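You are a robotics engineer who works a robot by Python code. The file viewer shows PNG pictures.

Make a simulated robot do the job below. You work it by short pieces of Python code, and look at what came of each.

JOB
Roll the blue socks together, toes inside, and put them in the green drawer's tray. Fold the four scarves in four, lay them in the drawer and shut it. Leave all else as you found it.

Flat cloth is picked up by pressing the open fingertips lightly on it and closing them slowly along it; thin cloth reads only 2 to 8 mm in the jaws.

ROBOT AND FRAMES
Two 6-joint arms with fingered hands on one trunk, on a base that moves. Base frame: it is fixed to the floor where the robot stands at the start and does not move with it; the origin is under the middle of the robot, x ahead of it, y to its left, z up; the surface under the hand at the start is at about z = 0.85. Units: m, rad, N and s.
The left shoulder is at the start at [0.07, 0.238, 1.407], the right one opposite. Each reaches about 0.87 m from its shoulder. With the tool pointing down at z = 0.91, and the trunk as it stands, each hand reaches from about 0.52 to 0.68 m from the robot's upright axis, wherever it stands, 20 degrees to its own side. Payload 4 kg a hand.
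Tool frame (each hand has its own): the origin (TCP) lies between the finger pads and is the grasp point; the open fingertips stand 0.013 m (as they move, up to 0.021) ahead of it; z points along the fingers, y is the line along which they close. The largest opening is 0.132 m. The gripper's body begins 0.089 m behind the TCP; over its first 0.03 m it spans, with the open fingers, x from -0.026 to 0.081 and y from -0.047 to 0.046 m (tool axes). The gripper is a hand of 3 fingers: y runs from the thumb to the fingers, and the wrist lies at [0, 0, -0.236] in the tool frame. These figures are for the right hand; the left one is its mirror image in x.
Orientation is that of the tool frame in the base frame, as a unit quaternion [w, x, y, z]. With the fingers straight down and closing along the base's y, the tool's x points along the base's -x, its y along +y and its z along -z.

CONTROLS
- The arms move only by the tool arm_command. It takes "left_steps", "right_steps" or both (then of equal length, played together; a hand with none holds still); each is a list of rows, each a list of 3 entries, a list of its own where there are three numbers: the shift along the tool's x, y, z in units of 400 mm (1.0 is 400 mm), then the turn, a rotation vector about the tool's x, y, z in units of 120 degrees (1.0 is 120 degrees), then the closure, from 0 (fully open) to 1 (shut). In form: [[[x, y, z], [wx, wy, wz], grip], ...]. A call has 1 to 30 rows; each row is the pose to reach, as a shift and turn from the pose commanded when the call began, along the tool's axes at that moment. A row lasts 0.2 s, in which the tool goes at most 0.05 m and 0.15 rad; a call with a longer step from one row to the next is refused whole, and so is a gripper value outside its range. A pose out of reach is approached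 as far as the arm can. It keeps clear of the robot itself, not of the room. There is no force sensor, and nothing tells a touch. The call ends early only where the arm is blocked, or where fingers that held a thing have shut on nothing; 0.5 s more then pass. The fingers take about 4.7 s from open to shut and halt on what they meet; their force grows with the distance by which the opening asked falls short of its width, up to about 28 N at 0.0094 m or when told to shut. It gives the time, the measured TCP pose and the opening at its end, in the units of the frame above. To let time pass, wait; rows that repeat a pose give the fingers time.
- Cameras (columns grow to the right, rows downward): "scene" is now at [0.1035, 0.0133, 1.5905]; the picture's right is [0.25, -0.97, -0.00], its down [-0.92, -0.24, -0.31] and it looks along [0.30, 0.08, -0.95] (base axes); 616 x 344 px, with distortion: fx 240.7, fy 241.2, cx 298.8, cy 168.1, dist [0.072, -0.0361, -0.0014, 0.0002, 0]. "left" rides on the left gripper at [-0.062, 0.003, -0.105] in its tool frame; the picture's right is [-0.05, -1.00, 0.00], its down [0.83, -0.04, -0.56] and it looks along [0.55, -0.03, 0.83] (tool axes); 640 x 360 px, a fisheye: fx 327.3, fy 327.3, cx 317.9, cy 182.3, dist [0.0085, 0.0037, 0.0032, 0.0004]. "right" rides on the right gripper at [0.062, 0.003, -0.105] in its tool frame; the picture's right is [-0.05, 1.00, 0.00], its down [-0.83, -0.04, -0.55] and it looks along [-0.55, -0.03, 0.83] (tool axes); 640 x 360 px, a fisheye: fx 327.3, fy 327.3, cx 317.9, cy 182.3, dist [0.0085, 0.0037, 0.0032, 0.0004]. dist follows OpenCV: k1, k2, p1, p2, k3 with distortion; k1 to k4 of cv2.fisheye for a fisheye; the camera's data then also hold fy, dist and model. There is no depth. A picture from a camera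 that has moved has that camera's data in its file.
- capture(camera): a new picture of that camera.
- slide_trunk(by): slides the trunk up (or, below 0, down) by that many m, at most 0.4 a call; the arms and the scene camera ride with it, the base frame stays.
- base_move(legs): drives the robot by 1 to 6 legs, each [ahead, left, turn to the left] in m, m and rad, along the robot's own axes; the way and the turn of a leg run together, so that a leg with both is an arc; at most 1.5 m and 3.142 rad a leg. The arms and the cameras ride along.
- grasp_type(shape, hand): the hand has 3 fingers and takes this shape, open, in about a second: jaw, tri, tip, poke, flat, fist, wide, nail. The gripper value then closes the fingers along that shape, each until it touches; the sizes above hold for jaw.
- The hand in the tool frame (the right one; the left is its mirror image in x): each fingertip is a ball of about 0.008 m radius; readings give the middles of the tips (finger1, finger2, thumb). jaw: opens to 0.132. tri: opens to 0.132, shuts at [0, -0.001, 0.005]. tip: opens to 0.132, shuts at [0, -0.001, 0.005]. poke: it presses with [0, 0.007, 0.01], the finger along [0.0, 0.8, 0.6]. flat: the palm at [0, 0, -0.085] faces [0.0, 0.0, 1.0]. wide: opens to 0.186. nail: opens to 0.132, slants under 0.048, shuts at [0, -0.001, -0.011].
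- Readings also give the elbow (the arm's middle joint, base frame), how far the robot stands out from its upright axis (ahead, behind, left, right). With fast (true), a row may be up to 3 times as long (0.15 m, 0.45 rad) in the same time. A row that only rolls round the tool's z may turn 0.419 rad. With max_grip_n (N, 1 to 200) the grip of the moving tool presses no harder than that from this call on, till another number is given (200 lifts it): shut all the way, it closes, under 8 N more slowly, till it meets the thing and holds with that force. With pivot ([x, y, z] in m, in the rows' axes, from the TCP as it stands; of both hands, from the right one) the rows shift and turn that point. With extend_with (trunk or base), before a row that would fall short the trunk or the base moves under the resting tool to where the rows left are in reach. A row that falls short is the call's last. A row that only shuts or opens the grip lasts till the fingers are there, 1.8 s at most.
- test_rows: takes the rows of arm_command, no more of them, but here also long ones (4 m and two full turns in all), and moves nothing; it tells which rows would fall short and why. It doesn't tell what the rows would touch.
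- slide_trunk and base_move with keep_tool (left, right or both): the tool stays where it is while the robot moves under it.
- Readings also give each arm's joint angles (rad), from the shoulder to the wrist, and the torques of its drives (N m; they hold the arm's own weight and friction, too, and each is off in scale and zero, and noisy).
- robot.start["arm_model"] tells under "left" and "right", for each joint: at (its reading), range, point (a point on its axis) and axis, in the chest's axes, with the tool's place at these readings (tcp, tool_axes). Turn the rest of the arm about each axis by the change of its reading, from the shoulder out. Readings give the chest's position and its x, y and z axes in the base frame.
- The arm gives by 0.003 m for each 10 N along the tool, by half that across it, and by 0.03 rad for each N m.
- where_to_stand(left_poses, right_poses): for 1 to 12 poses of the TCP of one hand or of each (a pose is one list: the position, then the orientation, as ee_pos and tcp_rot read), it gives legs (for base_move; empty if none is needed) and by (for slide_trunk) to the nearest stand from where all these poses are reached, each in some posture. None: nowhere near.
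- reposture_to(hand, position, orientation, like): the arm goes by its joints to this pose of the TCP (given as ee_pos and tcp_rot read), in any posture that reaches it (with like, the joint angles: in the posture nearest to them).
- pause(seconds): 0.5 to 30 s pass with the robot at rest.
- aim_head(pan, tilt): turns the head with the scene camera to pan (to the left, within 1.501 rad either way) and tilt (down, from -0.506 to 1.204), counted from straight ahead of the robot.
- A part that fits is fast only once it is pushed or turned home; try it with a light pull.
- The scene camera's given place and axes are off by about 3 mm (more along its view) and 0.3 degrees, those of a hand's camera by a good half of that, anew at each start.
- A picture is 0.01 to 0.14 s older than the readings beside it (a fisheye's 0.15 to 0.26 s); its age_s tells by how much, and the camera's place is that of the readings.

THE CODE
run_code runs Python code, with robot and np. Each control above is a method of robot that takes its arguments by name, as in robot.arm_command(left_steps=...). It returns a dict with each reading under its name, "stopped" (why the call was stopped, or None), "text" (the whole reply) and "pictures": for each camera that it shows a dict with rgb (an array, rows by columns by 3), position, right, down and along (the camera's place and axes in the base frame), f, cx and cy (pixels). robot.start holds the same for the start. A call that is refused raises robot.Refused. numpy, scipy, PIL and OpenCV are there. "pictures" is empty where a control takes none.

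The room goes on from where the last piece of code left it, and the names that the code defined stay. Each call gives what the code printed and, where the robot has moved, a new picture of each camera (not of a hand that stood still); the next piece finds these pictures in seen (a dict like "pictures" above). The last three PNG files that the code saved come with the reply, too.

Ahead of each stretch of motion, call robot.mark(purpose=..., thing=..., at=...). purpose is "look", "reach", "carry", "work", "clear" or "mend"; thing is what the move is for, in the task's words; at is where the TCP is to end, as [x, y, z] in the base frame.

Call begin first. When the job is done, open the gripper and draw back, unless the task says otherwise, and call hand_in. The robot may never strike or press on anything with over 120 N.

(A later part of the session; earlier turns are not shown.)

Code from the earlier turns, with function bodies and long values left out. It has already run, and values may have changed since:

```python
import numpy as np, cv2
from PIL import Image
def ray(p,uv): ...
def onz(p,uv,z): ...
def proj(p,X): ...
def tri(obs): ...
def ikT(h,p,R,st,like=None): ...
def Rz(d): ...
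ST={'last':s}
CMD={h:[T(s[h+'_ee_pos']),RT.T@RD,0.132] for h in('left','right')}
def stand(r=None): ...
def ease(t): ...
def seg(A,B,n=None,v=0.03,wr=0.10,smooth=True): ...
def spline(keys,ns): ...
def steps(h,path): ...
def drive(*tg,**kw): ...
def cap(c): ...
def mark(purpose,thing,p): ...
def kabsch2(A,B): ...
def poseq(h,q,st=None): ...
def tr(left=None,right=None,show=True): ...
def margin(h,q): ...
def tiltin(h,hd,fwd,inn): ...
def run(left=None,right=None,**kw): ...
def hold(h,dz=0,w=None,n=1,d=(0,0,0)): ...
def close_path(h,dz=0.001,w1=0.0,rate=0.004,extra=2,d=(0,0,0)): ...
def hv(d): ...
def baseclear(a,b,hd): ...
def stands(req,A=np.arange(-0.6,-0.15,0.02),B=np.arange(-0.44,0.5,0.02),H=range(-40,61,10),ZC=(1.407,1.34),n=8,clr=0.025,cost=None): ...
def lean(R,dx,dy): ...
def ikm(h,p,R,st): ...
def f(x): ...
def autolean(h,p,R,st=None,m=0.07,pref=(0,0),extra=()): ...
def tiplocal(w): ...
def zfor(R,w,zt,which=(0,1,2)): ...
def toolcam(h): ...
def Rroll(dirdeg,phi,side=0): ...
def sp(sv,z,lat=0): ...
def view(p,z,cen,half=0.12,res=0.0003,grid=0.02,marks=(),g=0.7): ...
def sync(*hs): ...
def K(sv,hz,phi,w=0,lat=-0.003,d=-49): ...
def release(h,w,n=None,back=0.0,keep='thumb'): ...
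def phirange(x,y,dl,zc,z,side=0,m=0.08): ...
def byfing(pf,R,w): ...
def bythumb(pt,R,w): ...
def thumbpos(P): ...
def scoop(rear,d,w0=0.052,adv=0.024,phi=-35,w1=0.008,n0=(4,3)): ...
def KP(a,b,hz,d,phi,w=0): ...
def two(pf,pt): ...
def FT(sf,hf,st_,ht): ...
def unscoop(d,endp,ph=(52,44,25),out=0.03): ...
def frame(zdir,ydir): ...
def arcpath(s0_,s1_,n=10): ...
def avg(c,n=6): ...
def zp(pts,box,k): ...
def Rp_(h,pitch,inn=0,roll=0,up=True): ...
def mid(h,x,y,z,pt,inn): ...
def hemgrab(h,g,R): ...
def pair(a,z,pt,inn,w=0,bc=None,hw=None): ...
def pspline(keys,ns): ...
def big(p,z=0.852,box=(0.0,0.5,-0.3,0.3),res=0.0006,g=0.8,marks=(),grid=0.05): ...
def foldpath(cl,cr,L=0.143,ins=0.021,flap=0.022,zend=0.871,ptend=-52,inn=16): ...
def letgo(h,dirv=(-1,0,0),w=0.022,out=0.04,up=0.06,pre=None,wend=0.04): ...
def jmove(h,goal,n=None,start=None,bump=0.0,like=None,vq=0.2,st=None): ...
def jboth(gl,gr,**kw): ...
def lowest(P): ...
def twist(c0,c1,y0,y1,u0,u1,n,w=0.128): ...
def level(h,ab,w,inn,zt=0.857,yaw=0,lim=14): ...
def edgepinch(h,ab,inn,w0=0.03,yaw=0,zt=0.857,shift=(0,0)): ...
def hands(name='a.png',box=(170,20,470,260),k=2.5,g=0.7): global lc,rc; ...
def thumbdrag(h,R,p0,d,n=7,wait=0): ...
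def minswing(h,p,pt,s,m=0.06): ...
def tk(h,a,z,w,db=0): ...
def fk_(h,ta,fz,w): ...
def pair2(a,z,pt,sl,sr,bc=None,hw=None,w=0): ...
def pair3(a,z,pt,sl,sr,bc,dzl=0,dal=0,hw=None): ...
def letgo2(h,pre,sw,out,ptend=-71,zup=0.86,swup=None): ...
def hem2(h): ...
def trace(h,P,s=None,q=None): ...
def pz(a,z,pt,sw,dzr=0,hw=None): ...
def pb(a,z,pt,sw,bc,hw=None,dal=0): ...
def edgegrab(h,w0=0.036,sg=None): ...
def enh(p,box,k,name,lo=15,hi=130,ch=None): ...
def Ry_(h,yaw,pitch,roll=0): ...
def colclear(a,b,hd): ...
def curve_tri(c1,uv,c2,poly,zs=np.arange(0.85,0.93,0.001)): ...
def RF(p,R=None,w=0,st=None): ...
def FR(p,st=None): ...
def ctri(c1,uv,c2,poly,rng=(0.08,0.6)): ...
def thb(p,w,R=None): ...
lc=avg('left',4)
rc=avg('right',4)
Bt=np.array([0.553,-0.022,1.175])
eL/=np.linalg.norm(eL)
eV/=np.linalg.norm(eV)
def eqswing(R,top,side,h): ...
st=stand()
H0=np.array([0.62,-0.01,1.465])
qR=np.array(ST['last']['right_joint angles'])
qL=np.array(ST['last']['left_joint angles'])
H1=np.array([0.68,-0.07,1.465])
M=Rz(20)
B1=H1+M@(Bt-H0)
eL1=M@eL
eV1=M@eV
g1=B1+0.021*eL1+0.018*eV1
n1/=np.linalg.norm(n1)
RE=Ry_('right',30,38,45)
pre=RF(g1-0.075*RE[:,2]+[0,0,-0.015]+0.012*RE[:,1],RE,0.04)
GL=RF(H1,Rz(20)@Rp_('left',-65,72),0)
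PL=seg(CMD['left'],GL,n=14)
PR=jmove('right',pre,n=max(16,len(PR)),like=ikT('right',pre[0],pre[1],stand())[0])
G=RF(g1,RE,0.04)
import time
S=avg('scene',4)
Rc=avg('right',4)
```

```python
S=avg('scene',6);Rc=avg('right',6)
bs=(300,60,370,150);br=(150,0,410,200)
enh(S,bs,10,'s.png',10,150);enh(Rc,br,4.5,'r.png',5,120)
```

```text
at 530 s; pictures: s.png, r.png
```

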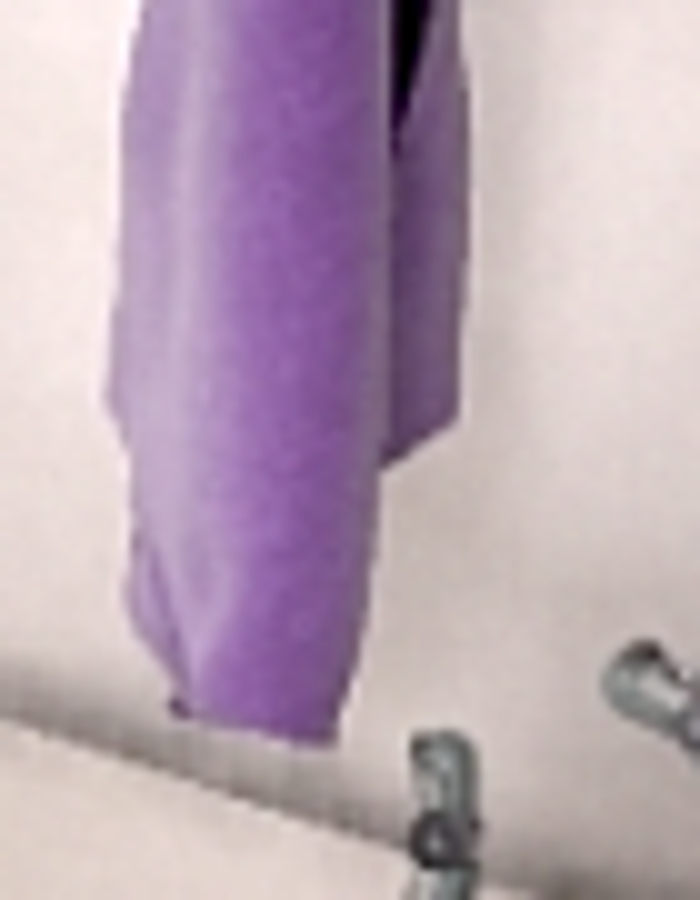

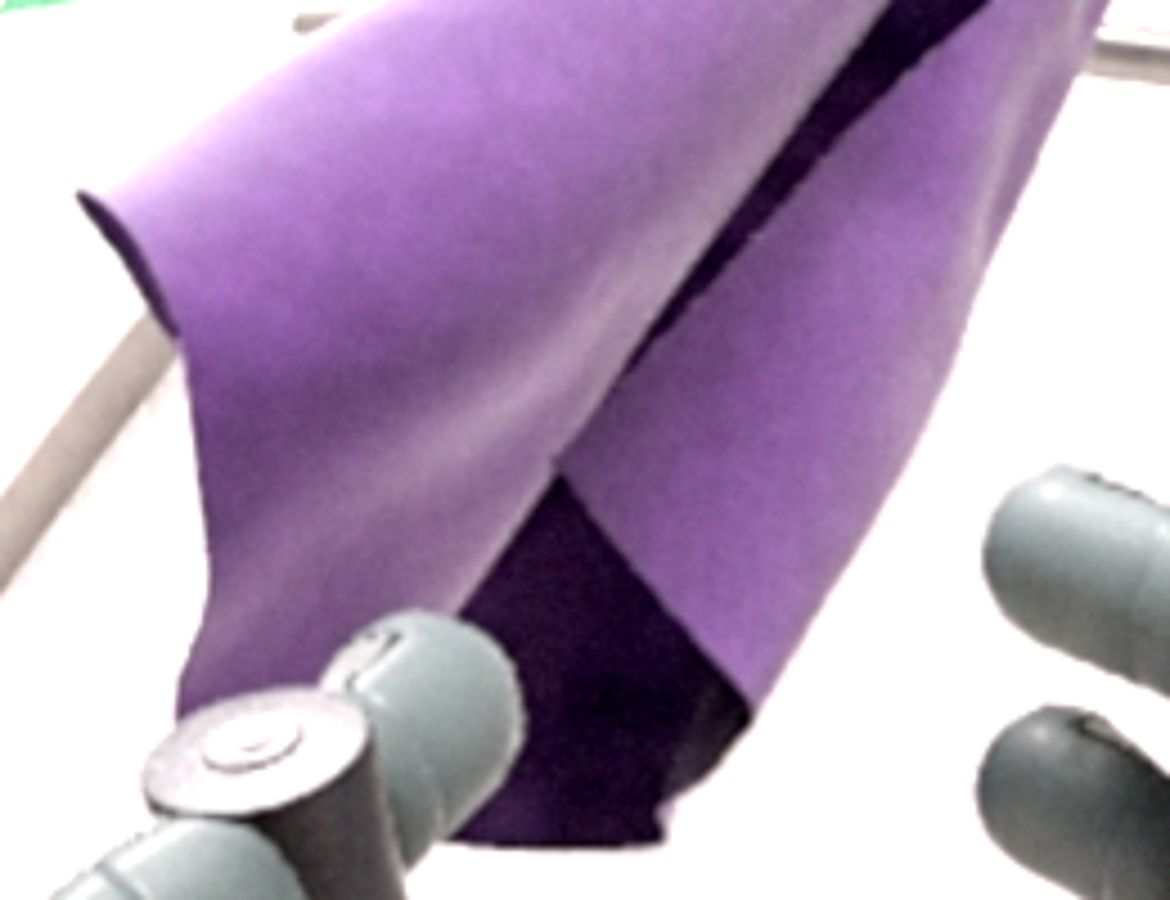

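```python
lowR=zp([(550,463),(650,590),(750,710)],br,4.5);verR=zp([(550,463),(630,375),(750,240),(850,125),(985,0)],br,4.5)
for uv in [(385,470),(420,450),(458,425)]:
    X,e=ctri(S,zp([uv],bs,10)[0],Rc,lowR,(0.4,0.9));print('low',np.round(FR(X),4),e)
for uv in [(395,150),(415,90),(432,20)]:
    X,e=ctri(S,zp([uv],bs,10)[0],Rc,verR,(0.4,0.9));print('ver',np.round(FR(X),4),e)
silR=zp([(450,612),(550,463),(700,250),(885,0)],br,4.5)
for uv in [(390,50),(390,250),(385,450),(372,600),(340,730)]:
    X,e=ctri(S,zp([uv],bs,10)[0],Rc,silR,(0.4,0.9));print('sil',np.round(FR(X),4),e)
print(np.round(FR(Rc['position']),3),np.round(FR(S['position']),3))
d=ray(Rc,zp([(550,463)],br,4.5))[0];print([np.round(FR(Rc['position']+t*d),3) for t in (0.16,0.18,0.2,0.22,0.24)])
```

```text
low [ 0.6667 -0.1111  1.1624] 0.2
low [ 0.6777 -0.1224  1.1602] 0.2
low [ 0.6886 -0.1345  1.16  ] 4.1
ver [ 0.664  -0.0994  1.2641] 0.2
ver [ 0.6629 -0.1018  1.2807] 0.1
ver [ 0.6713 -0.1048  1.2932] 7.5
sil [ 0.6718 -0.0959  1.2855] 15.7
sil [ 0.6413 -0.0978  1.2521] 0.3
sil [ 0.6331 -0.1033  1.1976] 0.3
sil [ 0.6308 -0.1064  1.147 ] 0.1
sil [ 0.6047 -0.0982  1.1225] 45.0
[ 0.475 -0.172  1.105] [ 0.126 -0.     1.622]
[array([ 0.615, -0.112,  1.153]), array([ 0.633, -0.105,  1.159]), array([ 0.651, -0.098,  1.165]), array([ 0.668, -0.09 ,  1.171]), array([ 0.686, -0.083,  1.177])]
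at 530 s; pictures: none, as the robot has not moved
```

```python
B1=np.array([0.649,-0.099,1.165]);eL1=np.array([0.77,-0.63,-0.12]);eL1/=np.linalg.norm(eL1);eV1=np.array([0.14,-0.0,0.99]);n1=np.cross(eL1,eV1);n1/=np.linalg.norm(n1)
for yaw,pt,ro in [(30,38,45),(30,42,30),(27,42,35),(25,40,35),(30,45,30)]:
    R=Ry_('right',yaw,pt,ro);o=[]
    for p in [(0.674,-0.106,1.143),(0.675,-0.104,1.178)]:
        G=thb(p,0.04,R);o.append(ikT('right',G[0],G[1],stand(),like=np.array(ST['last']['right_joint angles']))[1:])
    print(yaw,pt,ro,np.round(eqswing(R,eV1,eL1,'right')),o)
print(FR(thumbpos(CMD['right'])))
```

```text
30 38 45 [68. 45.] [(np.float64(0.19441748598622732), 4), (np.float64(0.23983741097377953), 4)]
30 42 30 [75. 39.] [(np.float64(0.1492236081902365), 4), (np.float64(0.1867376570347017), 4)]
27 42 35 [72. 38.] [(np.float64(0.11872901209794096), 4), (np.float64(0.15702507563874457), 4)]
25 40 35 [71. 39.] [(np.float64(0.1248579149941702), 4), (np.float64(0.16867202217454969), 4)]
30 45 30 [77. 37.] [(np.float64(0.11281744418015416), 4), (np.float64(0.14451797214482953), 4)]
[ 0.5955 -0.1254  1.119 ]
at 530 s; pictures: none, as the robot has not moved
```

```python
RE=Ry_('right',28,41,35)
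P=spline([CMD['right'],thb((0.645,-0.125,1.125),0.04),thb((0.672,-0.107,1.143),0.04)],[3,4])
trace('right',P);run(None,P)
time.sleep(0.5)
S=avg('scene',6);Rc=avg('right',6)
bs=(300,60,390,160);br=(150,0,450,220)
enh(S,bs,9,'s.png',10,150);enh(Rc,br,4,'r.png',5,120)
```

```text
right 0.16/4 0.14/4 0.12/4 0.13/4 0.13/4 0.13/4 0.14/4
t 532.2 stopped None stand -0.291 -0.330 25.0 z1.420
  right p [ 0.3655 -0.1671  1.1583] err mm [ 0.4 -0.7  0.6] rot err [-0.3  0.  -0.2] w 0.0379 tipz [1.1841 1.1747 1.1427] 
     q [0.367, -0.042, 0.0, 0.892, 2.714, -1.112, -2.044] tq [11.98, -0.78, 0.18, 6.8, 0.33, -0.61, 0.01]
at 532 s; pictures: scene, right, s.png, r.png
```

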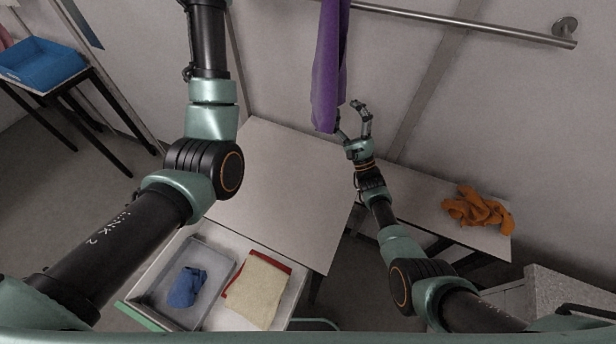

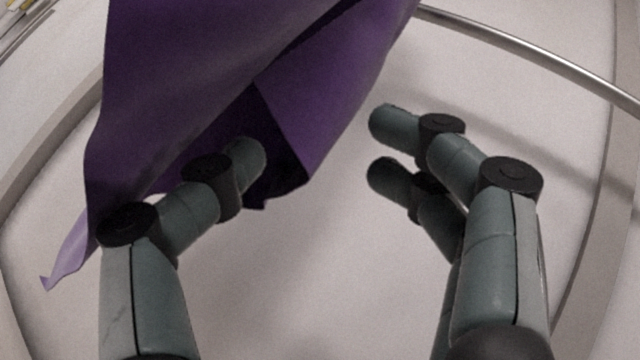

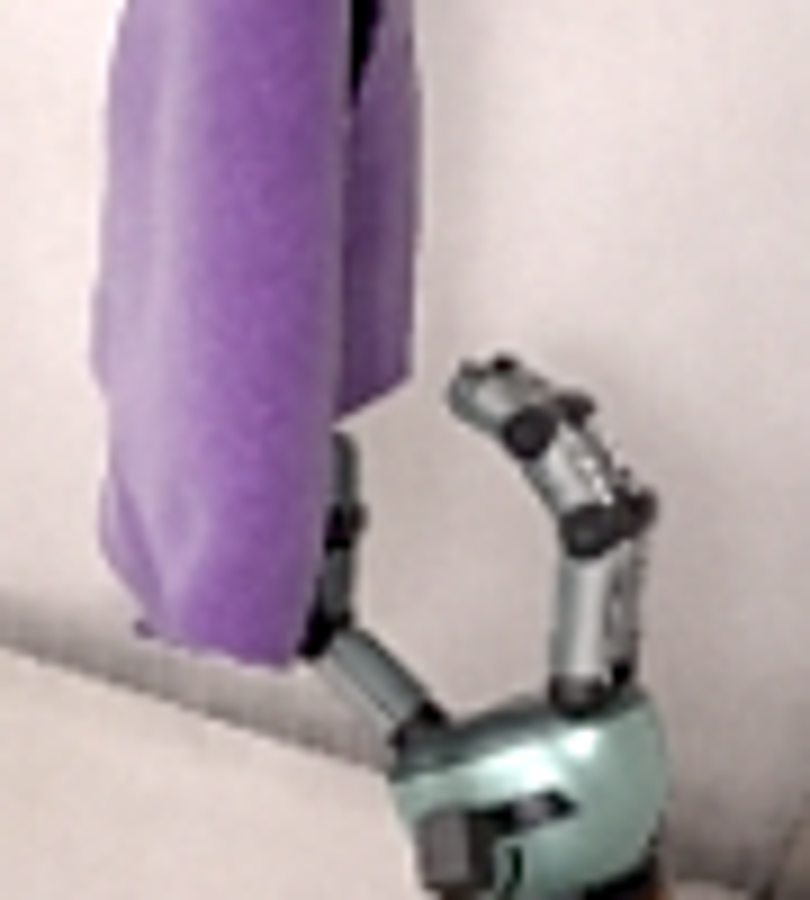

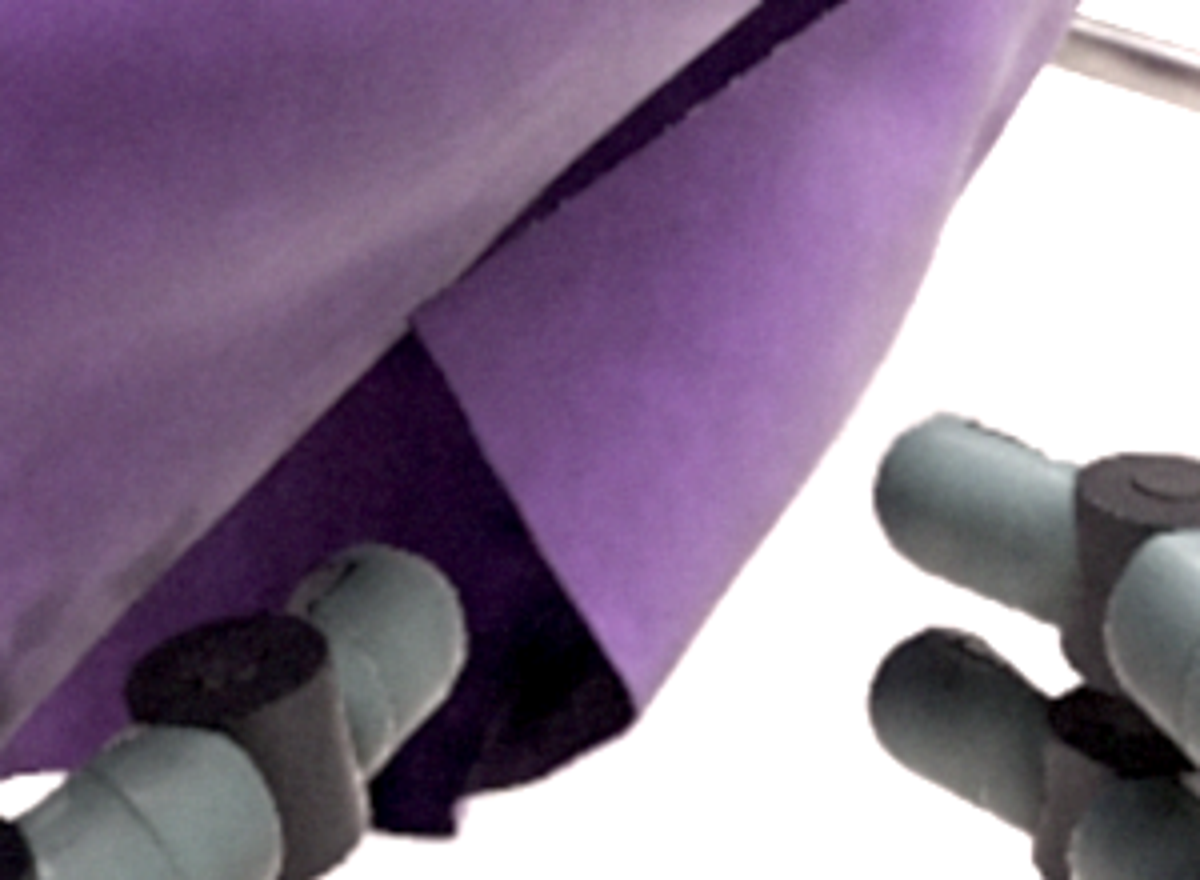

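```python
lowR=zp([(412,322),(520,500),(638,705)],br,4);verR=zp([(412,322),(545,220),(680,125),(845,0)],br,4)
for uv in [(340,418),(370,400),(405,380)]:
    X,e=ctri(S,zp([uv],bs,9)[0],Rc,lowR,(0.4,0.9));print('low',np.round(FR(X),4),e)
for uv in [(356,100),(370,50),(380,10)]:
    X,e=ctri(S,zp([uv],bs,9)[0],Rc,verR,(0.4,0.9));print('ver',np.round(FR(X),4),e)
d=ray(Rc,zp([(412,322)],br,4))[0];print([np.round(FR(Rc['position']+t*d),3) for t in (0.10,0.11,0.12,0.13)])
t_=thumbpos(CMD['right']);print(FR(t_),(proj(Rc,t_)-br[:2])*4,(proj(S,t_)-bs[:2])*9)
for p in [(0.672,-0.104,1.16),(0.674,-0.103,1.178)]: print((proj(Rc,RF(p))-br[:2])*4)
```

```text
low [ 0.6678 -0.109   1.1631] 0.3
low [ 0.6781 -0.1196  1.1614] 0.2
low [ 0.6886 -0.1319  1.1607] 4.1
ver [ 0.6808 -0.1011  1.2633] 22.1
ver [ 0.6889 -0.1043  1.2731] 31.0
ver [ 0.695  -0.1065  1.2809] 36.9
[array([ 0.634, -0.102,  1.156]), array([ 0.642, -0.098,  1.16 ]), array([ 0.651, -0.094,  1.164]), array([ 0.659, -0.091,  1.168])]
[ 0.6716 -0.107   1.143 ] [[370.3275 642.8873]] [[320.4268 455.7533]]
[[458.5952 504.2374]]
[[560.0905 390.7588]]
at 532 s; pictures: none, as the robot has not moved
```

```python
P=spline([CMD['right'],thb((0.6775,-0.1015,1.154),0.04),thb((0.679,-0.1005,1.177),0.036)],[2,4])
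trace('right',P);run(None,P)
time.sleep(0.5)
S=avg('scene',6);Rc=avg('right',6)
enh(S,bs,9,'s.png',10,150);enh(Rc,br,4,'r.png',5,120)
```

```text
right 0.15/4 0.15/4 0.16/4 0.17/4 0.17/4 0.18/4
t 533.9 stopped None stand -0.291 -0.330 25.0 z1.420
  right p [ 0.3689 -0.1572  1.1912] err mm [ 0.1 -1.4  0.8] rot err [-0.3  0.  -0.2] w 0.0349 tipz [1.2155 1.207  1.1769] 
     q [0.347, -0.059, 0.0, 1.028, 2.674, -1.002, -1.995] tq [12.02, -1.71, 0.28, 6.87, 0.34, -0.48, 0.01]
at 535 s; pictures: scene, right, s.png, r.png
```

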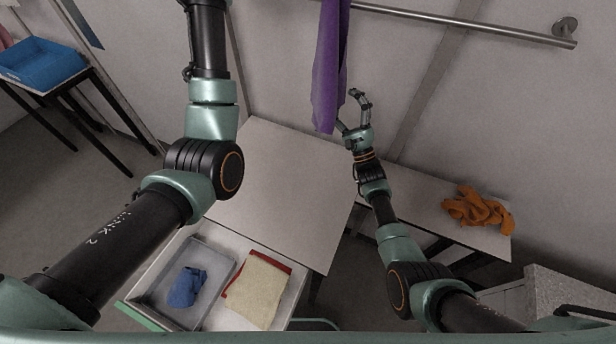

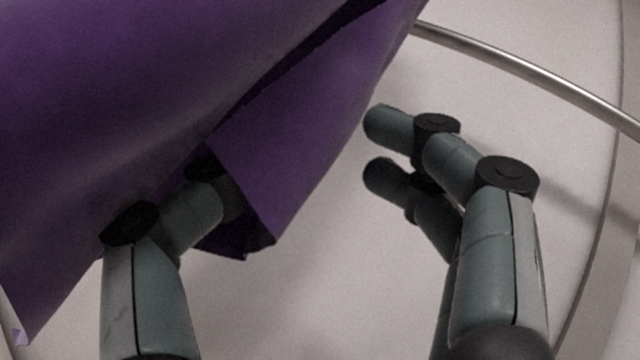

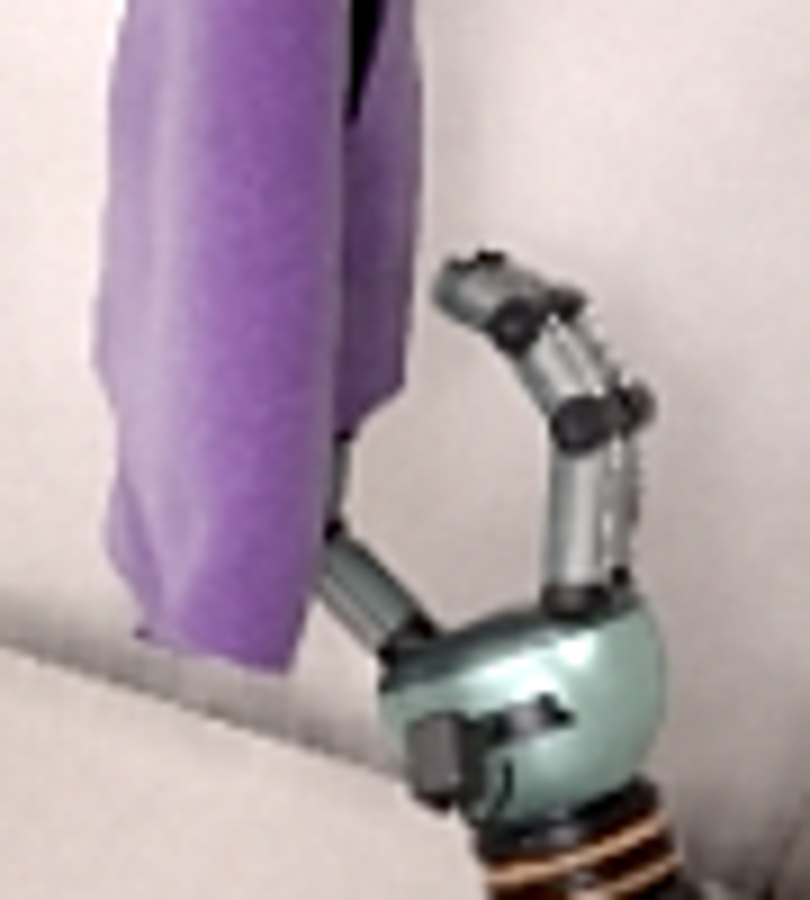

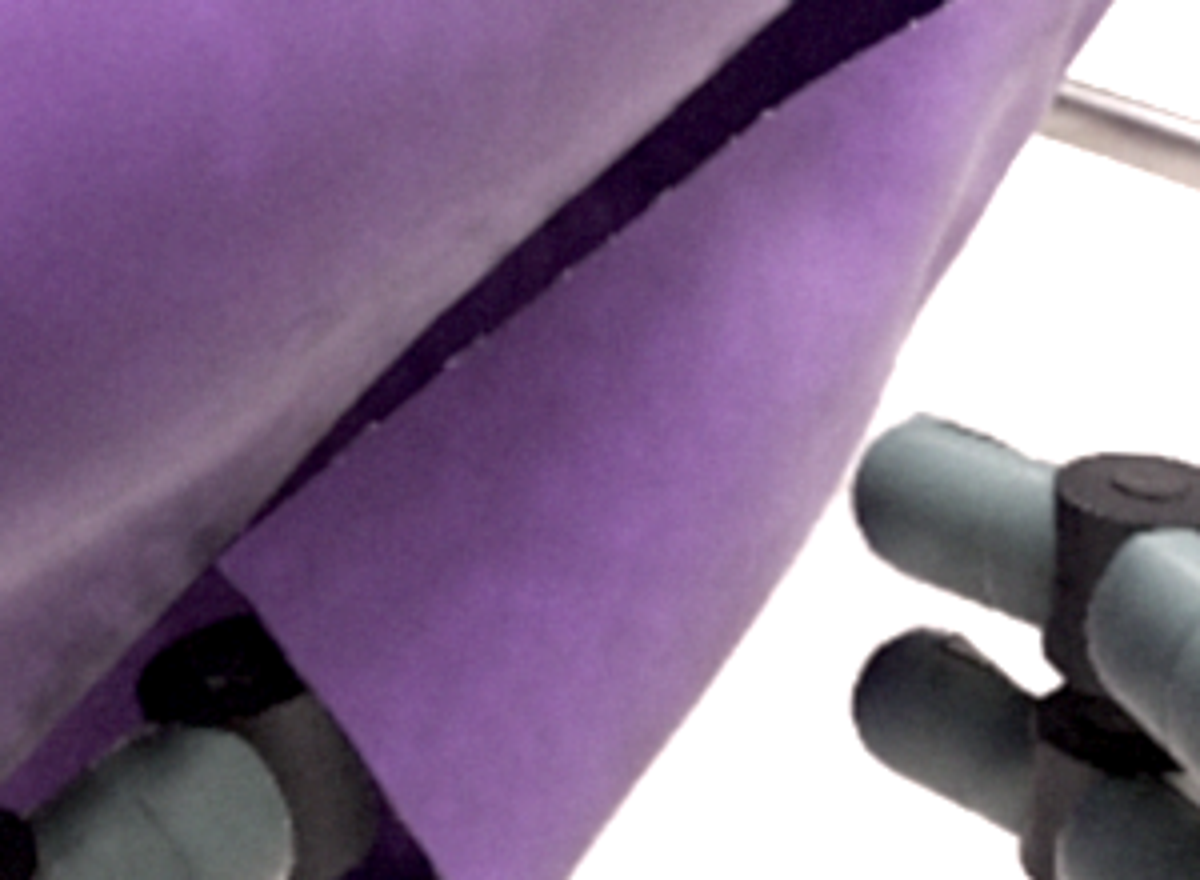

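```python
t0=np.array([0.679,-0.1005,1.177]);ws=np.linspace(0.036,0,9)[1:]
P=[thb(t0+RE[:,1]*0.003*(1-w/0.036),w) for w in ws];P+=[P[-1]]*2
run(None,P)
S=avg('scene',4);Rc=avg('right',6)
enh(S,bs,9,'s.png',10,150);enh(Rc,br,4,'r.png',5,120)
```

```text
t 537.2 stopped None stand -0.291 -0.330 25.0 z1.420
  right p [ 0.3671 -0.1453  1.1821] err mm [ 0.3 -1.   0.9] rot err [-0.3  0.  -0.2] w 0.0 tipz [1.1955 1.1837 1.1813] 
     q [0.375, -0.08, 0.0, 0.955, 2.679, -1.037, -2.033] tq [12.11, -1.45, 0.28, 6.76, 0.34, -0.55, 0.0]
at 539 s; pictures: scene, right, s.png, r.png
```

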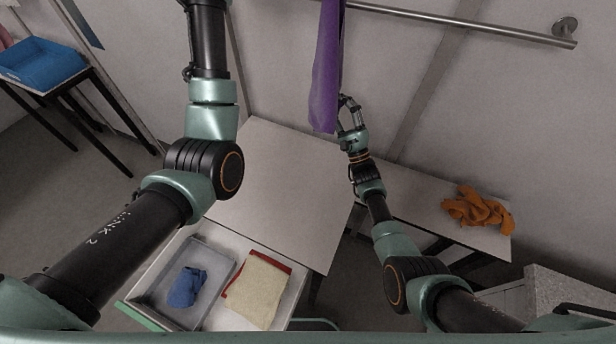

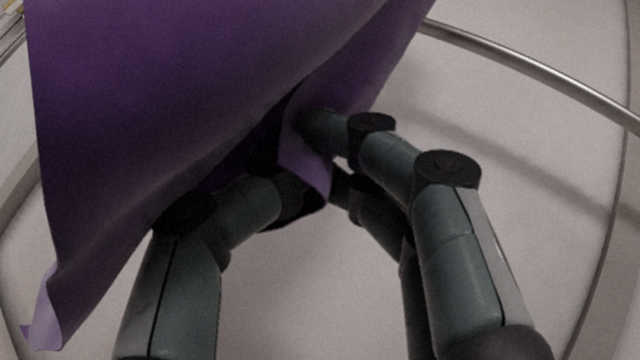

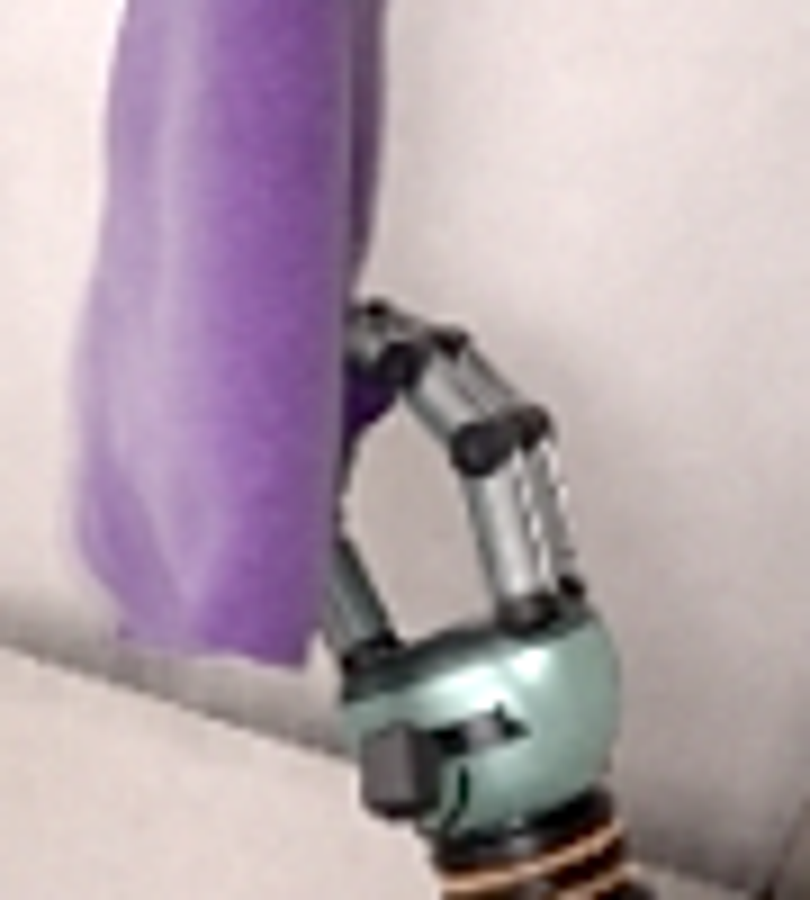

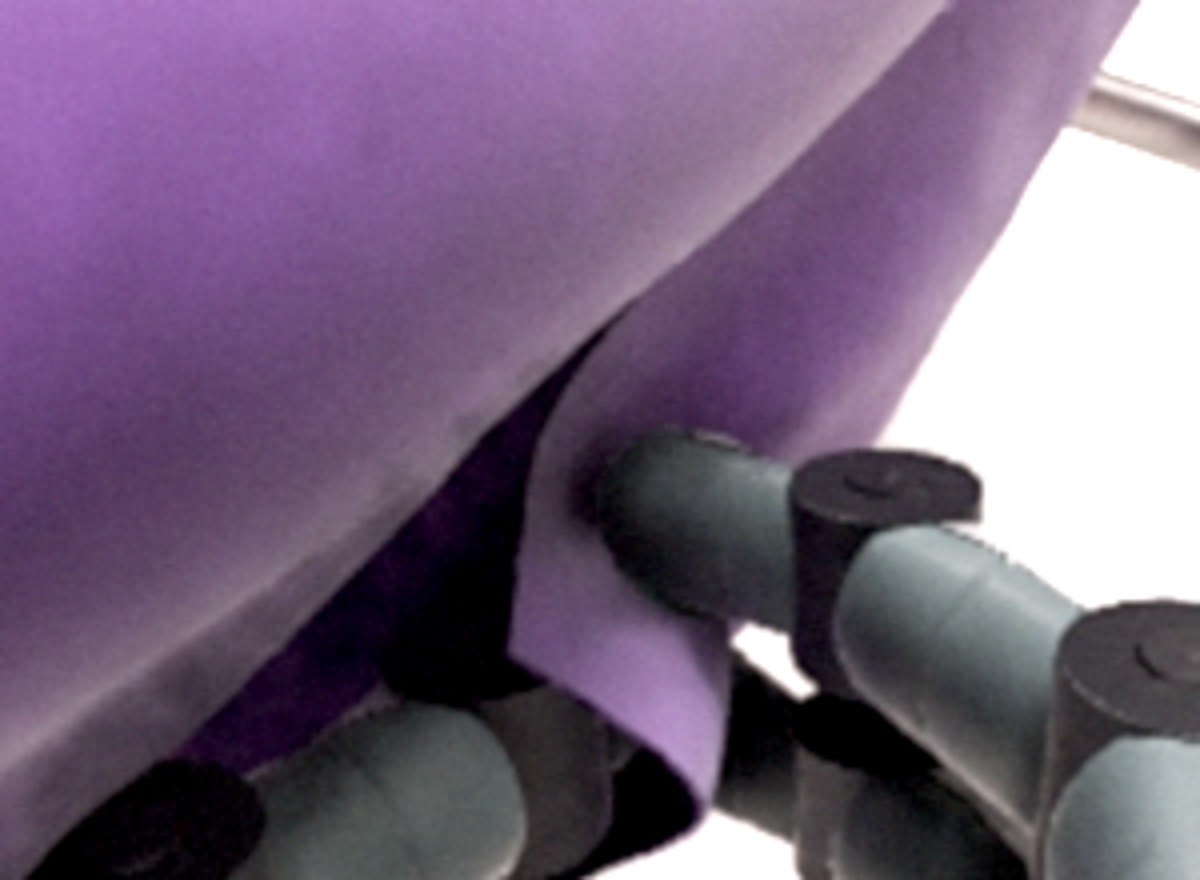

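```python
st=stand();pl=FR(CMD['left'][0]);pr=FR(CMD['right'][0]);print(pl,pr,np.linalg.norm(pl-pr))
GL=RF((0.56,0.135,1.25),Rp_('left',-25,58),0);GR=RF((0.56,-0.135,1.25),Rp_('right',-25,58),0)
n=24
JL=jmove('left',GL,n=n,like=ikT('left',GL[0],GL[1],st)[0]);JR=jmove('right',GR,n=n,like=ikT('right',GR[0],GR[1],st)[0])
print(ikT('left',GL[0],GL[1],st),ikT('right',GR[0],GR[1],st))
PL=[];PR=[]
v0=pl-pr;a0=np.arctan2(v0[2],v0[1]);c0=(pl+pr)/2;c1=np.array([0.56,0,1.25])
for i in range(1,n+1):
    t=i/n;u=0.5*(t+ease(t));ang=a0*(1-u);L_=np.interp(u,[0,0.12,1],[np.linalg.norm(v0),0.268,0.27]);c=c0+(c1-c0)*u
    v=np.array([v0[0]*(1-u),L_*np.cos(ang),L_*np.sin(ang)])
    PL.append((RF(c+v/2),JL[i-1][1],0));PR.append((RF(c-v/2),JR[i-1][1],0))
trace('left',PL);trace('right',PR);print(steps('left',PL),steps('right',PR),tr(PL,PR))
print(np.round([np.r_[FR(a[0]),FR(b[0])] for a,b in zip(PL,PR)][::3],3))
# reach for the first fold with larger swing
for sa,zc in [(-0.35,1.41),(-0.35,1.33),(-0.33,1.33)]:
  s=(sa,-0.09,0,zc);print(s,colclear(sa,-0.09,0))
  for sw in (45,55,65):
    o=[]
    for a,z,pt in [(0.06,1.16,-17),(0.11,1.135,-23),(0.215,1.035,-36),(0.275,0.972,-42),(0.31,0.972,-42),(0.187,0.948,-45),(0.125,0.874,-51),(0.16,0.874,-51)]:
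        L,R=pair(a,z,pt,sw,bc=-0.09,hw=0.137);o.append('%.2f/%d'%ikT('left',L[0],L[1],s)[1:])
    print('  ',sw,o)
```

```text
[ 0.6798 -0.0705  1.465 ] [ 0.674  -0.1104  1.1812] 0.2866603581464904
(array([ 0.2571,  0.4369,  0.    ,  1.9521,  1.4574, -1.163 , -0.3768]), np.float64(0.5611525546168736), 3) (array([ 0.2571,  0.4369,  0.    ,  1.9521,  1.4574, -1.1629, -0.3766]), np.float64(0.5611525546168736), 3)
left 0.19/1 0.20/1 0.22/1 0.23/1 0.26/1 0.30/1 0.34/1 0.38/1 0.43/1 0.49/1 0.56/1 0.60/5 0.62/3 0.59/3 0.58/3 0.56/3 0.56/3 0.55/3 0.55/3 0.55/3 0.55/3 0.55/3 0.56/3 0.56/3
right 0.20/4 0.22/4 0.25/4 0.29/4 0.33/4 0.37/4 0.41/4 0.46/4 0.51/4 0.56/4 0.62/4 0.67/4 0.73/4 0.79/4 0.82/5 0.83/5 0.84/5 0.86/5 0.81/3 0.74/3 0.69/3 0.64/3 0.60/3 0.56/3
(np.float64(0.0172), np.float64(0.041)) (np.float64(0.0075), np.float64(0.068)) True
[[ 0.677 -0.064  1.461  0.671 -0.113  1.182]
 [ 0.665 -0.038  1.442  0.66  -0.121  1.187]
 [ 0.65  -0.004  1.423  0.646 -0.132  1.187]
 [ 0.632  0.033  1.396  0.629 -0.142  1.192]
 [ 0.614  0.067  1.363  0.611 -0.148  1.202]
 [ 0.596  0.096  1.327  0.594 -0.15   1.216]
 [ 0.579  0.117  1.292  0.578 -0.146  1.231]
 [ 0.566  0.13   1.264  0.566 -0.139  1.244]]
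(-0.35, -0.09, 0, 1.41) 0.04299999999999998
   45 ['0.09/3', '0.24/3', '0.78/1', '0.64/1', '0.65/1', '0.71/1', '0.69/1', '0.66/1']
   55 ['0.20/3', '0.37/3', '0.87/1', '0.74/1', '0.52/3', '0.79/1', '0.76/1', '0.73/1']
   65 ['0.34/3', '0.52/3', '0.72/5', '0.40/3', '-9.00/-1', '0.70/5', '0.71/5', '0.55/3']
(-0.35, -0.09, 0, 1.33) 0.04299999999999998
   45 ['-9.00/-1', '0.08/3', '0.60/3', '0.70/1', '0.70/1', '0.71/3', '0.74/3', '0.75/1']
   55 ['-9.00/-1', '0.21/3', '0.75/3', '0.77/5', '0.77/5', '0.80/5', '0.83/5', '0.81/5']
   65 ['0.18/3', '0.36/3', '0.71/5', '0.65/5', '0.56/3', '0.69/5', '0.71/5', '0.68/5']
(-0.33, -0.09, 0, 1.33) 0.02300000000000002
   45 ['-9.00/-1', '0.02/3', '0.53/3', '0.73/1', '0.68/1', '0.65/3', '0.68/3', '0.78/1']
   55 ['-9.00/-1', '0.16/3', '0.68/3', '0.77/5', '0.77/5', '0.80/3', '0.84/3', '0.82/5']
   65 ['-9.00/-1', '0.30/3', '0.74/5', '0.66/5', '0.65/5', '0.71/5', '0.72/5', '0.70/5']
at 539 s; pictures: scene
```

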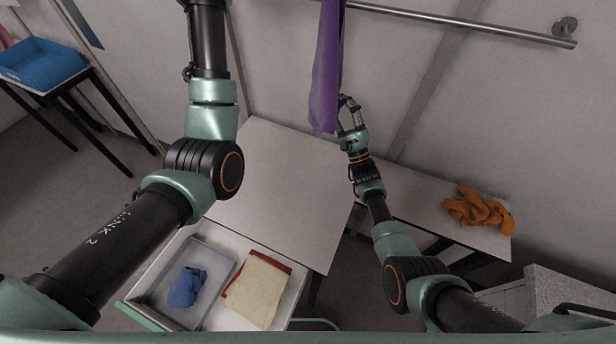

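```python
mark('work','spread the purple scarf',GR[0])
run(PL,PR)
time.sleep(1.0)
S=avg('scene',4);enh(S,(150,0,470,240),3.5,'s.png',10,170);hands('a.png')
```

```text
t 544.2 stopped None stand -0.292 -0.330 25.0 z1.420
  left p [0.1581 0.03   1.2501] err mm [-1.5  0.3  0.1] rot err [0.3 0.2 0.2] w 0.0 tipz [1.2545 1.2481 1.2503] 
     q [0.255, 0.445, 0.0, 1.967, 1.454, -1.159, -0.365] tq [7.68, 4.51, 0.69, 6.22, 0.64, 0.71, 0.01]
  right p [ 0.2743 -0.2158  1.251 ] err mm [ 0.4 -0.9  1. ] rot err [-0.1  0.2 -0.3] w 0.0 tipz [1.2564 1.2469 1.2486] 
     q [0.258, 0.447, 0.0, 1.96, 1.459, -1.159, -0.365] tq [10.08, 4.74, 0.17, 5.08, 0.67, 0.72, -0.04]
at 545 s; pictures: scene, right, left, s.png, a.png
```

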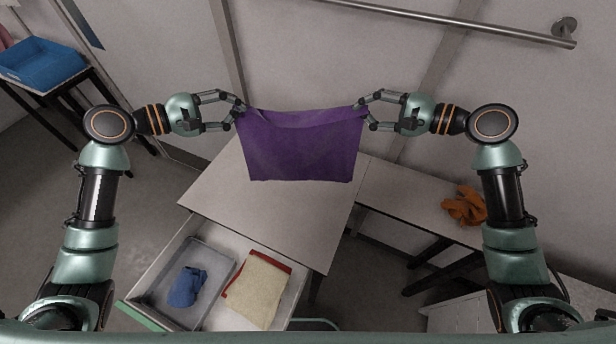

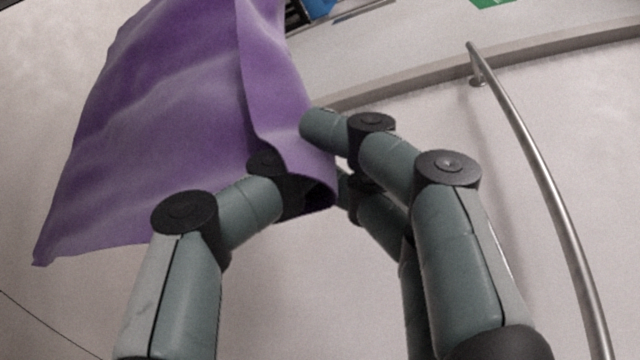

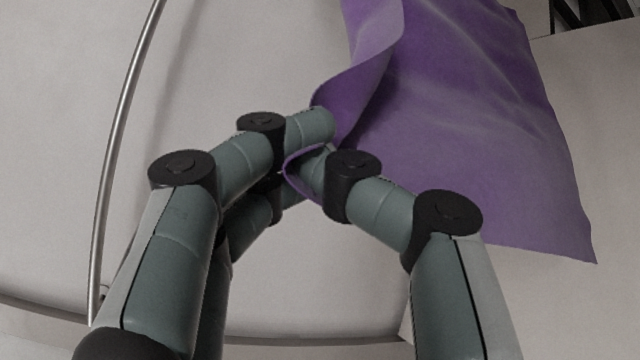

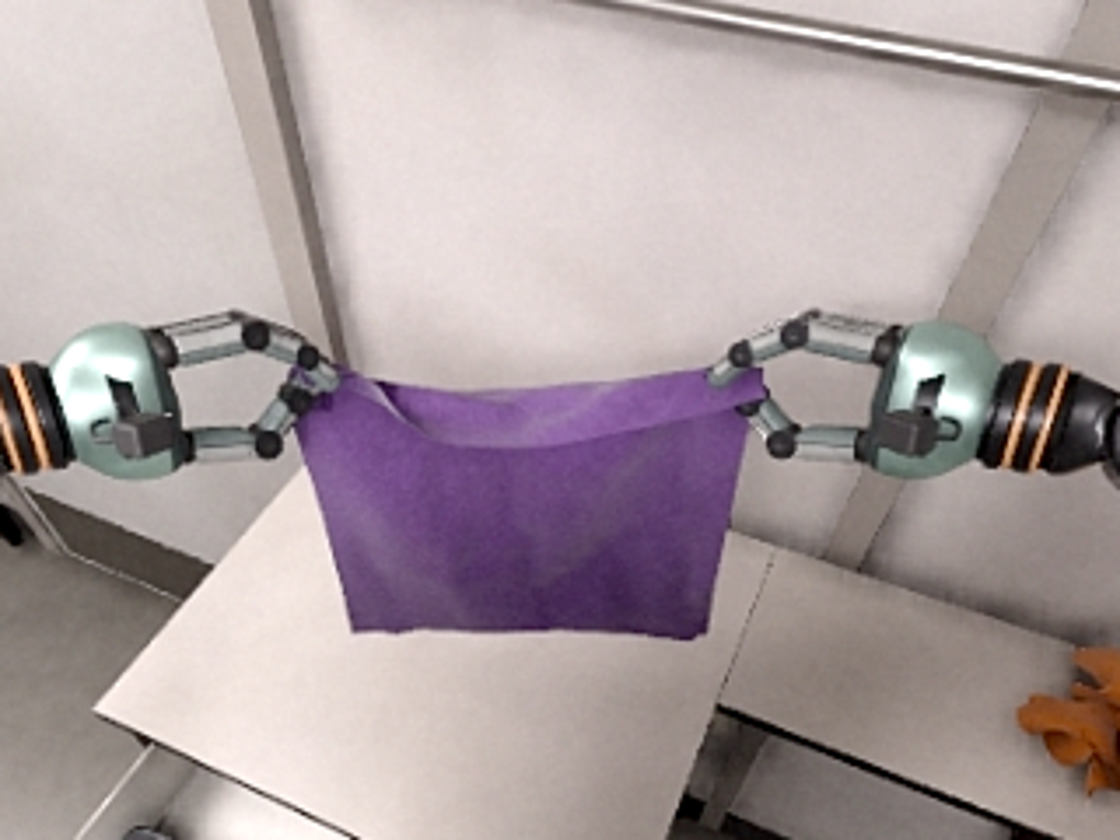

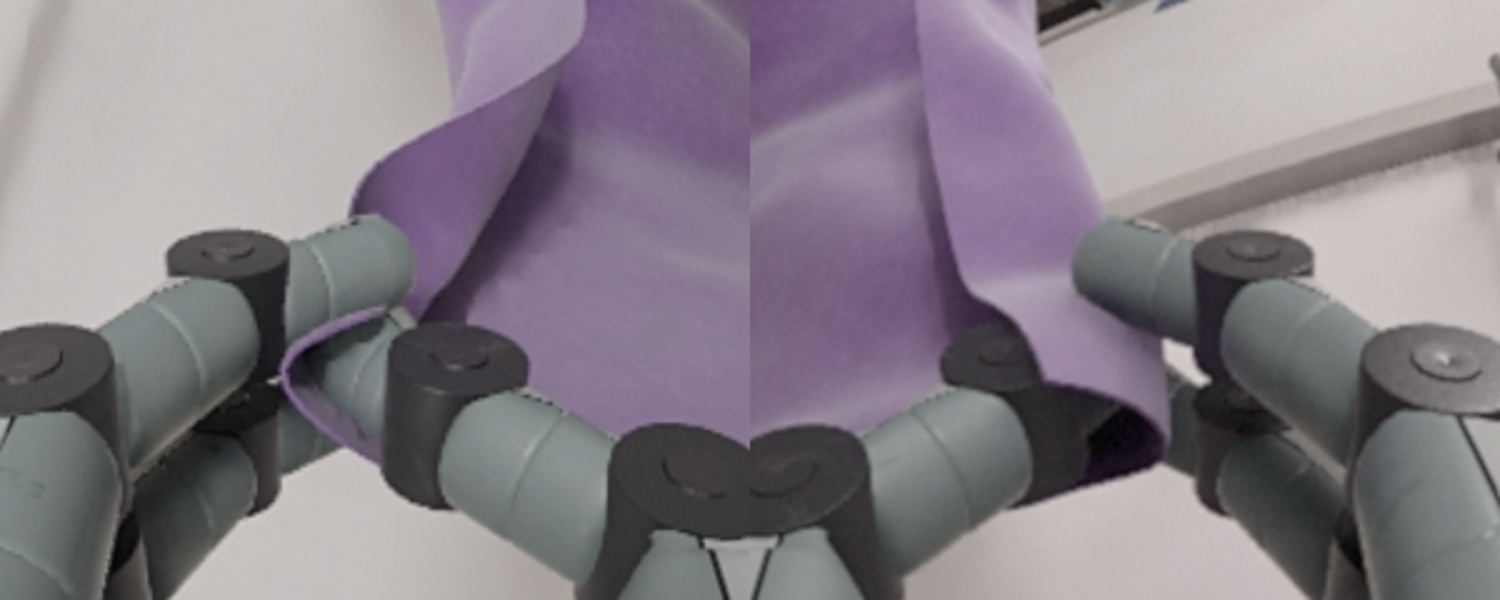

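```python
bs=(150,0,470,240)
for c,uvS,uvH in ((lc,(353,632),(597,263)),(rc,(706,637),(32,265))):
    X,e=tri([(S,zp([uvS],bs,3.5)[0]),(c,uvH)]);print(np.round(FR(X),4),e)
print(np.round(FR(onz(S,zp([(762,370),(765,400),(292,372),(500,446),(500,390)],bs,3.5),1.25)[0]),3),[np.round(FR(x),3) for x in onz(S,zp([(762,370),(765,400),(292,372),(500,446),(500,390)],bs,3.5),1.25)])
enh(S,(220,80,390,140),8,'s.png',10,150)
for sb,hd in [(-0.33,25),(-0.27,18),(-0.21,12),(-0.15,6),(-0.09,0)]:
    for sa in (-0.3,-0.33,-0.35,-0.37): print(sa,sb,hd,round(colclear(sa,sb,hd),3),round(baseclear(sa,sb,hd),3),end=' | ')
    print()
```

```text
[0.5561 0.1609 0.9477] [array([-0.2,  0.2]), array([-0.7, -0.5])]
[ 0.544  -0.1673  0.9625] [array([-0.6, -0.5]), array([-1.9,  1.5])]
[ 0.567 -0.157  1.25 ] [array([ 0.567, -0.157,  1.25 ]), array([ 0.539, -0.155,  1.25 ]), array([0.565, 0.151, 1.25 ]), array([0.499, 0.014, 1.25 ]), array([0.549, 0.015, 1.25 ])]
-0.3 -0.33 25 0.077 0.057 | -0.33 -0.33 25 0.104 0.084 | -0.35 -0.33 25 0.122 0.103 | -0.37 -0.33 25 0.14 0.121 | 
-0.3 -0.27 18 0.048 0.046 | -0.33 -0.27 18 0.076 0.074 | -0.35 -0.27 18 0.096 0.093 | -0.37 -0.27 18 0.114 0.112 | 
-0.3 -0.21 12 0.033 0.042 | -0.33 -0.21 12 0.063 0.071 | -0.35 -0.21 12 0.081 0.091 | -0.37 -0.21 12 0.097 0.11 | 
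-0.3 -0.15 6 0.003 0.048 | -0.33 -0.15 6 0.032 0.078 | -0.35 -0.15 6 0.051 0.098 | -0.37 -0.15 6 0.071 0.118 | 
-0.3 -0.09 0 0.0 0.067 | -0.33 -0.09 0 0.023 0.096 | -0.35 -0.09 0 0.043 0.116 | -0.37 -0.09 0 0.063 0.136 |
at 545 s; pictures: s.png
```

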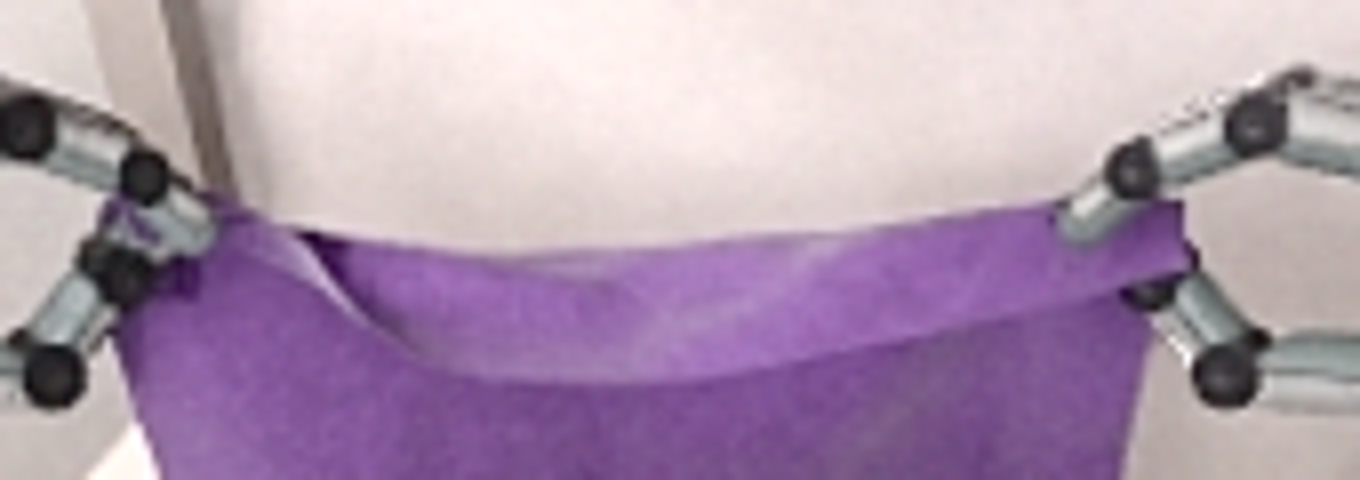

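```python
mark('carry','purple scarf to the table',(0.135,-0.234,1.146))
drive((-0.35,-0.09,0))
BC=-0.09;HW=0.144
ks=[pz(0.138,1.160,-24,60,-0.012),pz(0.176,1.128,-28,58,-0.012),pz(0.262,1.03,-36,56,-0.012),pz(0.318,0.967,-42,54,-0.010)]
PL,PR=pspline(ks,[6,3,7,5]);trace('left',PL);trace('right',PR);print(steps('left',PL),tr(PL,PR))
```

```text
t 547.7 stopped None stand -0.350 -0.088 -0.2 z1.420
  left p [0.2107 0.0459 1.2497] err mm [-1.2  0.9  0.1] rot err [0.4 0.1 0.2] w 0.0 tipz [1.2535 1.2478 1.2499] 
     q [0.257, 0.447, 0.0, 1.96, 1.461, -1.164, -0.374] tq [7.76, 5.11, 0.46, 6.25, 0.79, 0.71, 0.03]
  right p [ 0.2106 -0.2262  1.2504] err mm [ 0. -1.  1.] rot err [-0.   0.2 -0.3] w 0.0 tipz [1.2558 1.2463 1.2491] 
     q [0.255, 0.447, 0.0, 1.962, 1.461, -1.157, -0.367] tq [10.37, 4.3, 0.23, 5.27, 0.64, 0.75, 0.0]
left 0.51/3 0.47/3 0.45/3 0.46/3 0.47/3 0.50/3 0.53/3 0.59/3 0.66/3 0.72/3 0.80/3 0.87/5 0.86/5 0.85/5 0.84/5 0.81/1 0.78/1 0.78/1 0.68/3 0.55/3 0.39/3
right 0.51/3 0.48/3 0.47/3 0.48/3 0.50/3 0.53/3 0.57/3 0.63/3 0.69/3 0.76/3 0.83/3 0.87/5 0.86/5 0.85/5 0.83/1 0.79/1 0.78/1 0.73/3 0.61/3 0.47/3 0.29/3
(np.float64(0.031), np.float64(0.026)) True
at 548 s; pictures: scene, right, left
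```

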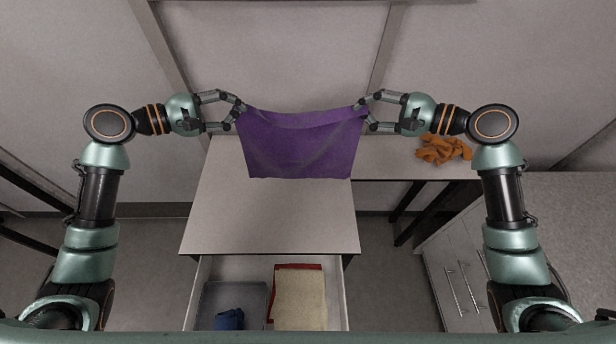

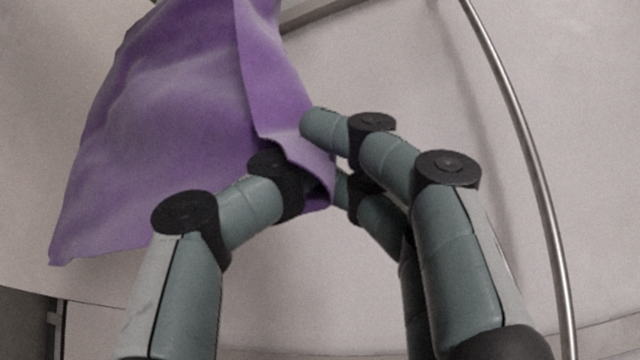

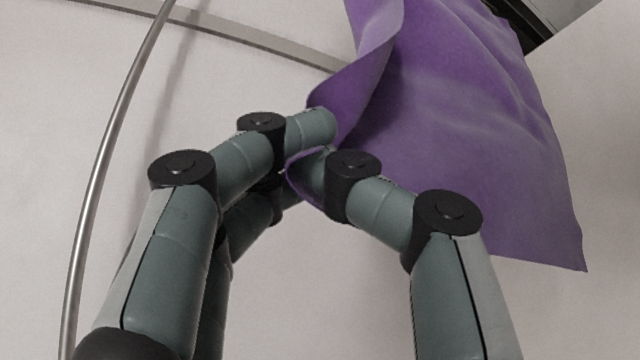

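```python
mark('work','first fold of the purple scarf',ks[-1][0][0])
PL,PR=pspline(ks,[8,3,7,5]);run(PL,PR)
S=avg('scene',4);Image.fromarray(big(S,box=(0.0,0.45,-0.32,0.14),res=0.0005)).save('s.png');hands('a.png',box=(0,0,640,360),k=1.3)
```

```text
t 555.0 stopped None stand -0.349 -0.089 -0.2 z1.420
  left p [0.3163 0.0563 0.9668] err mm [-1.7  2.3 -0.2] rot err [0.6 0.  0. ] w 0.0 tipz [0.9719 0.961  0.9681] 
     q [0.56, 0.175, 0.0, 0.757, 1.377, -1.138, -1.037] tq [10.65, 3.22, 0.5, 7.28, 0.93, 0.03, 0.03]
  right p [ 0.3177 -0.2354  0.9578] err mm [-0.3 -1.4  0.8] rot err [ 0.   0.1 -0.3] w 0.0 tipz [0.9649 0.9503 0.9561] 
     q [0.597, 0.168, 0.0, 0.66, 1.403, -1.129, -1.1] tq [14.88, 1.84, 0.18, 5.89, 0.79, -0.06, 0.01]
at 555 s; pictures: scene, right, left, s.png, a.png
```

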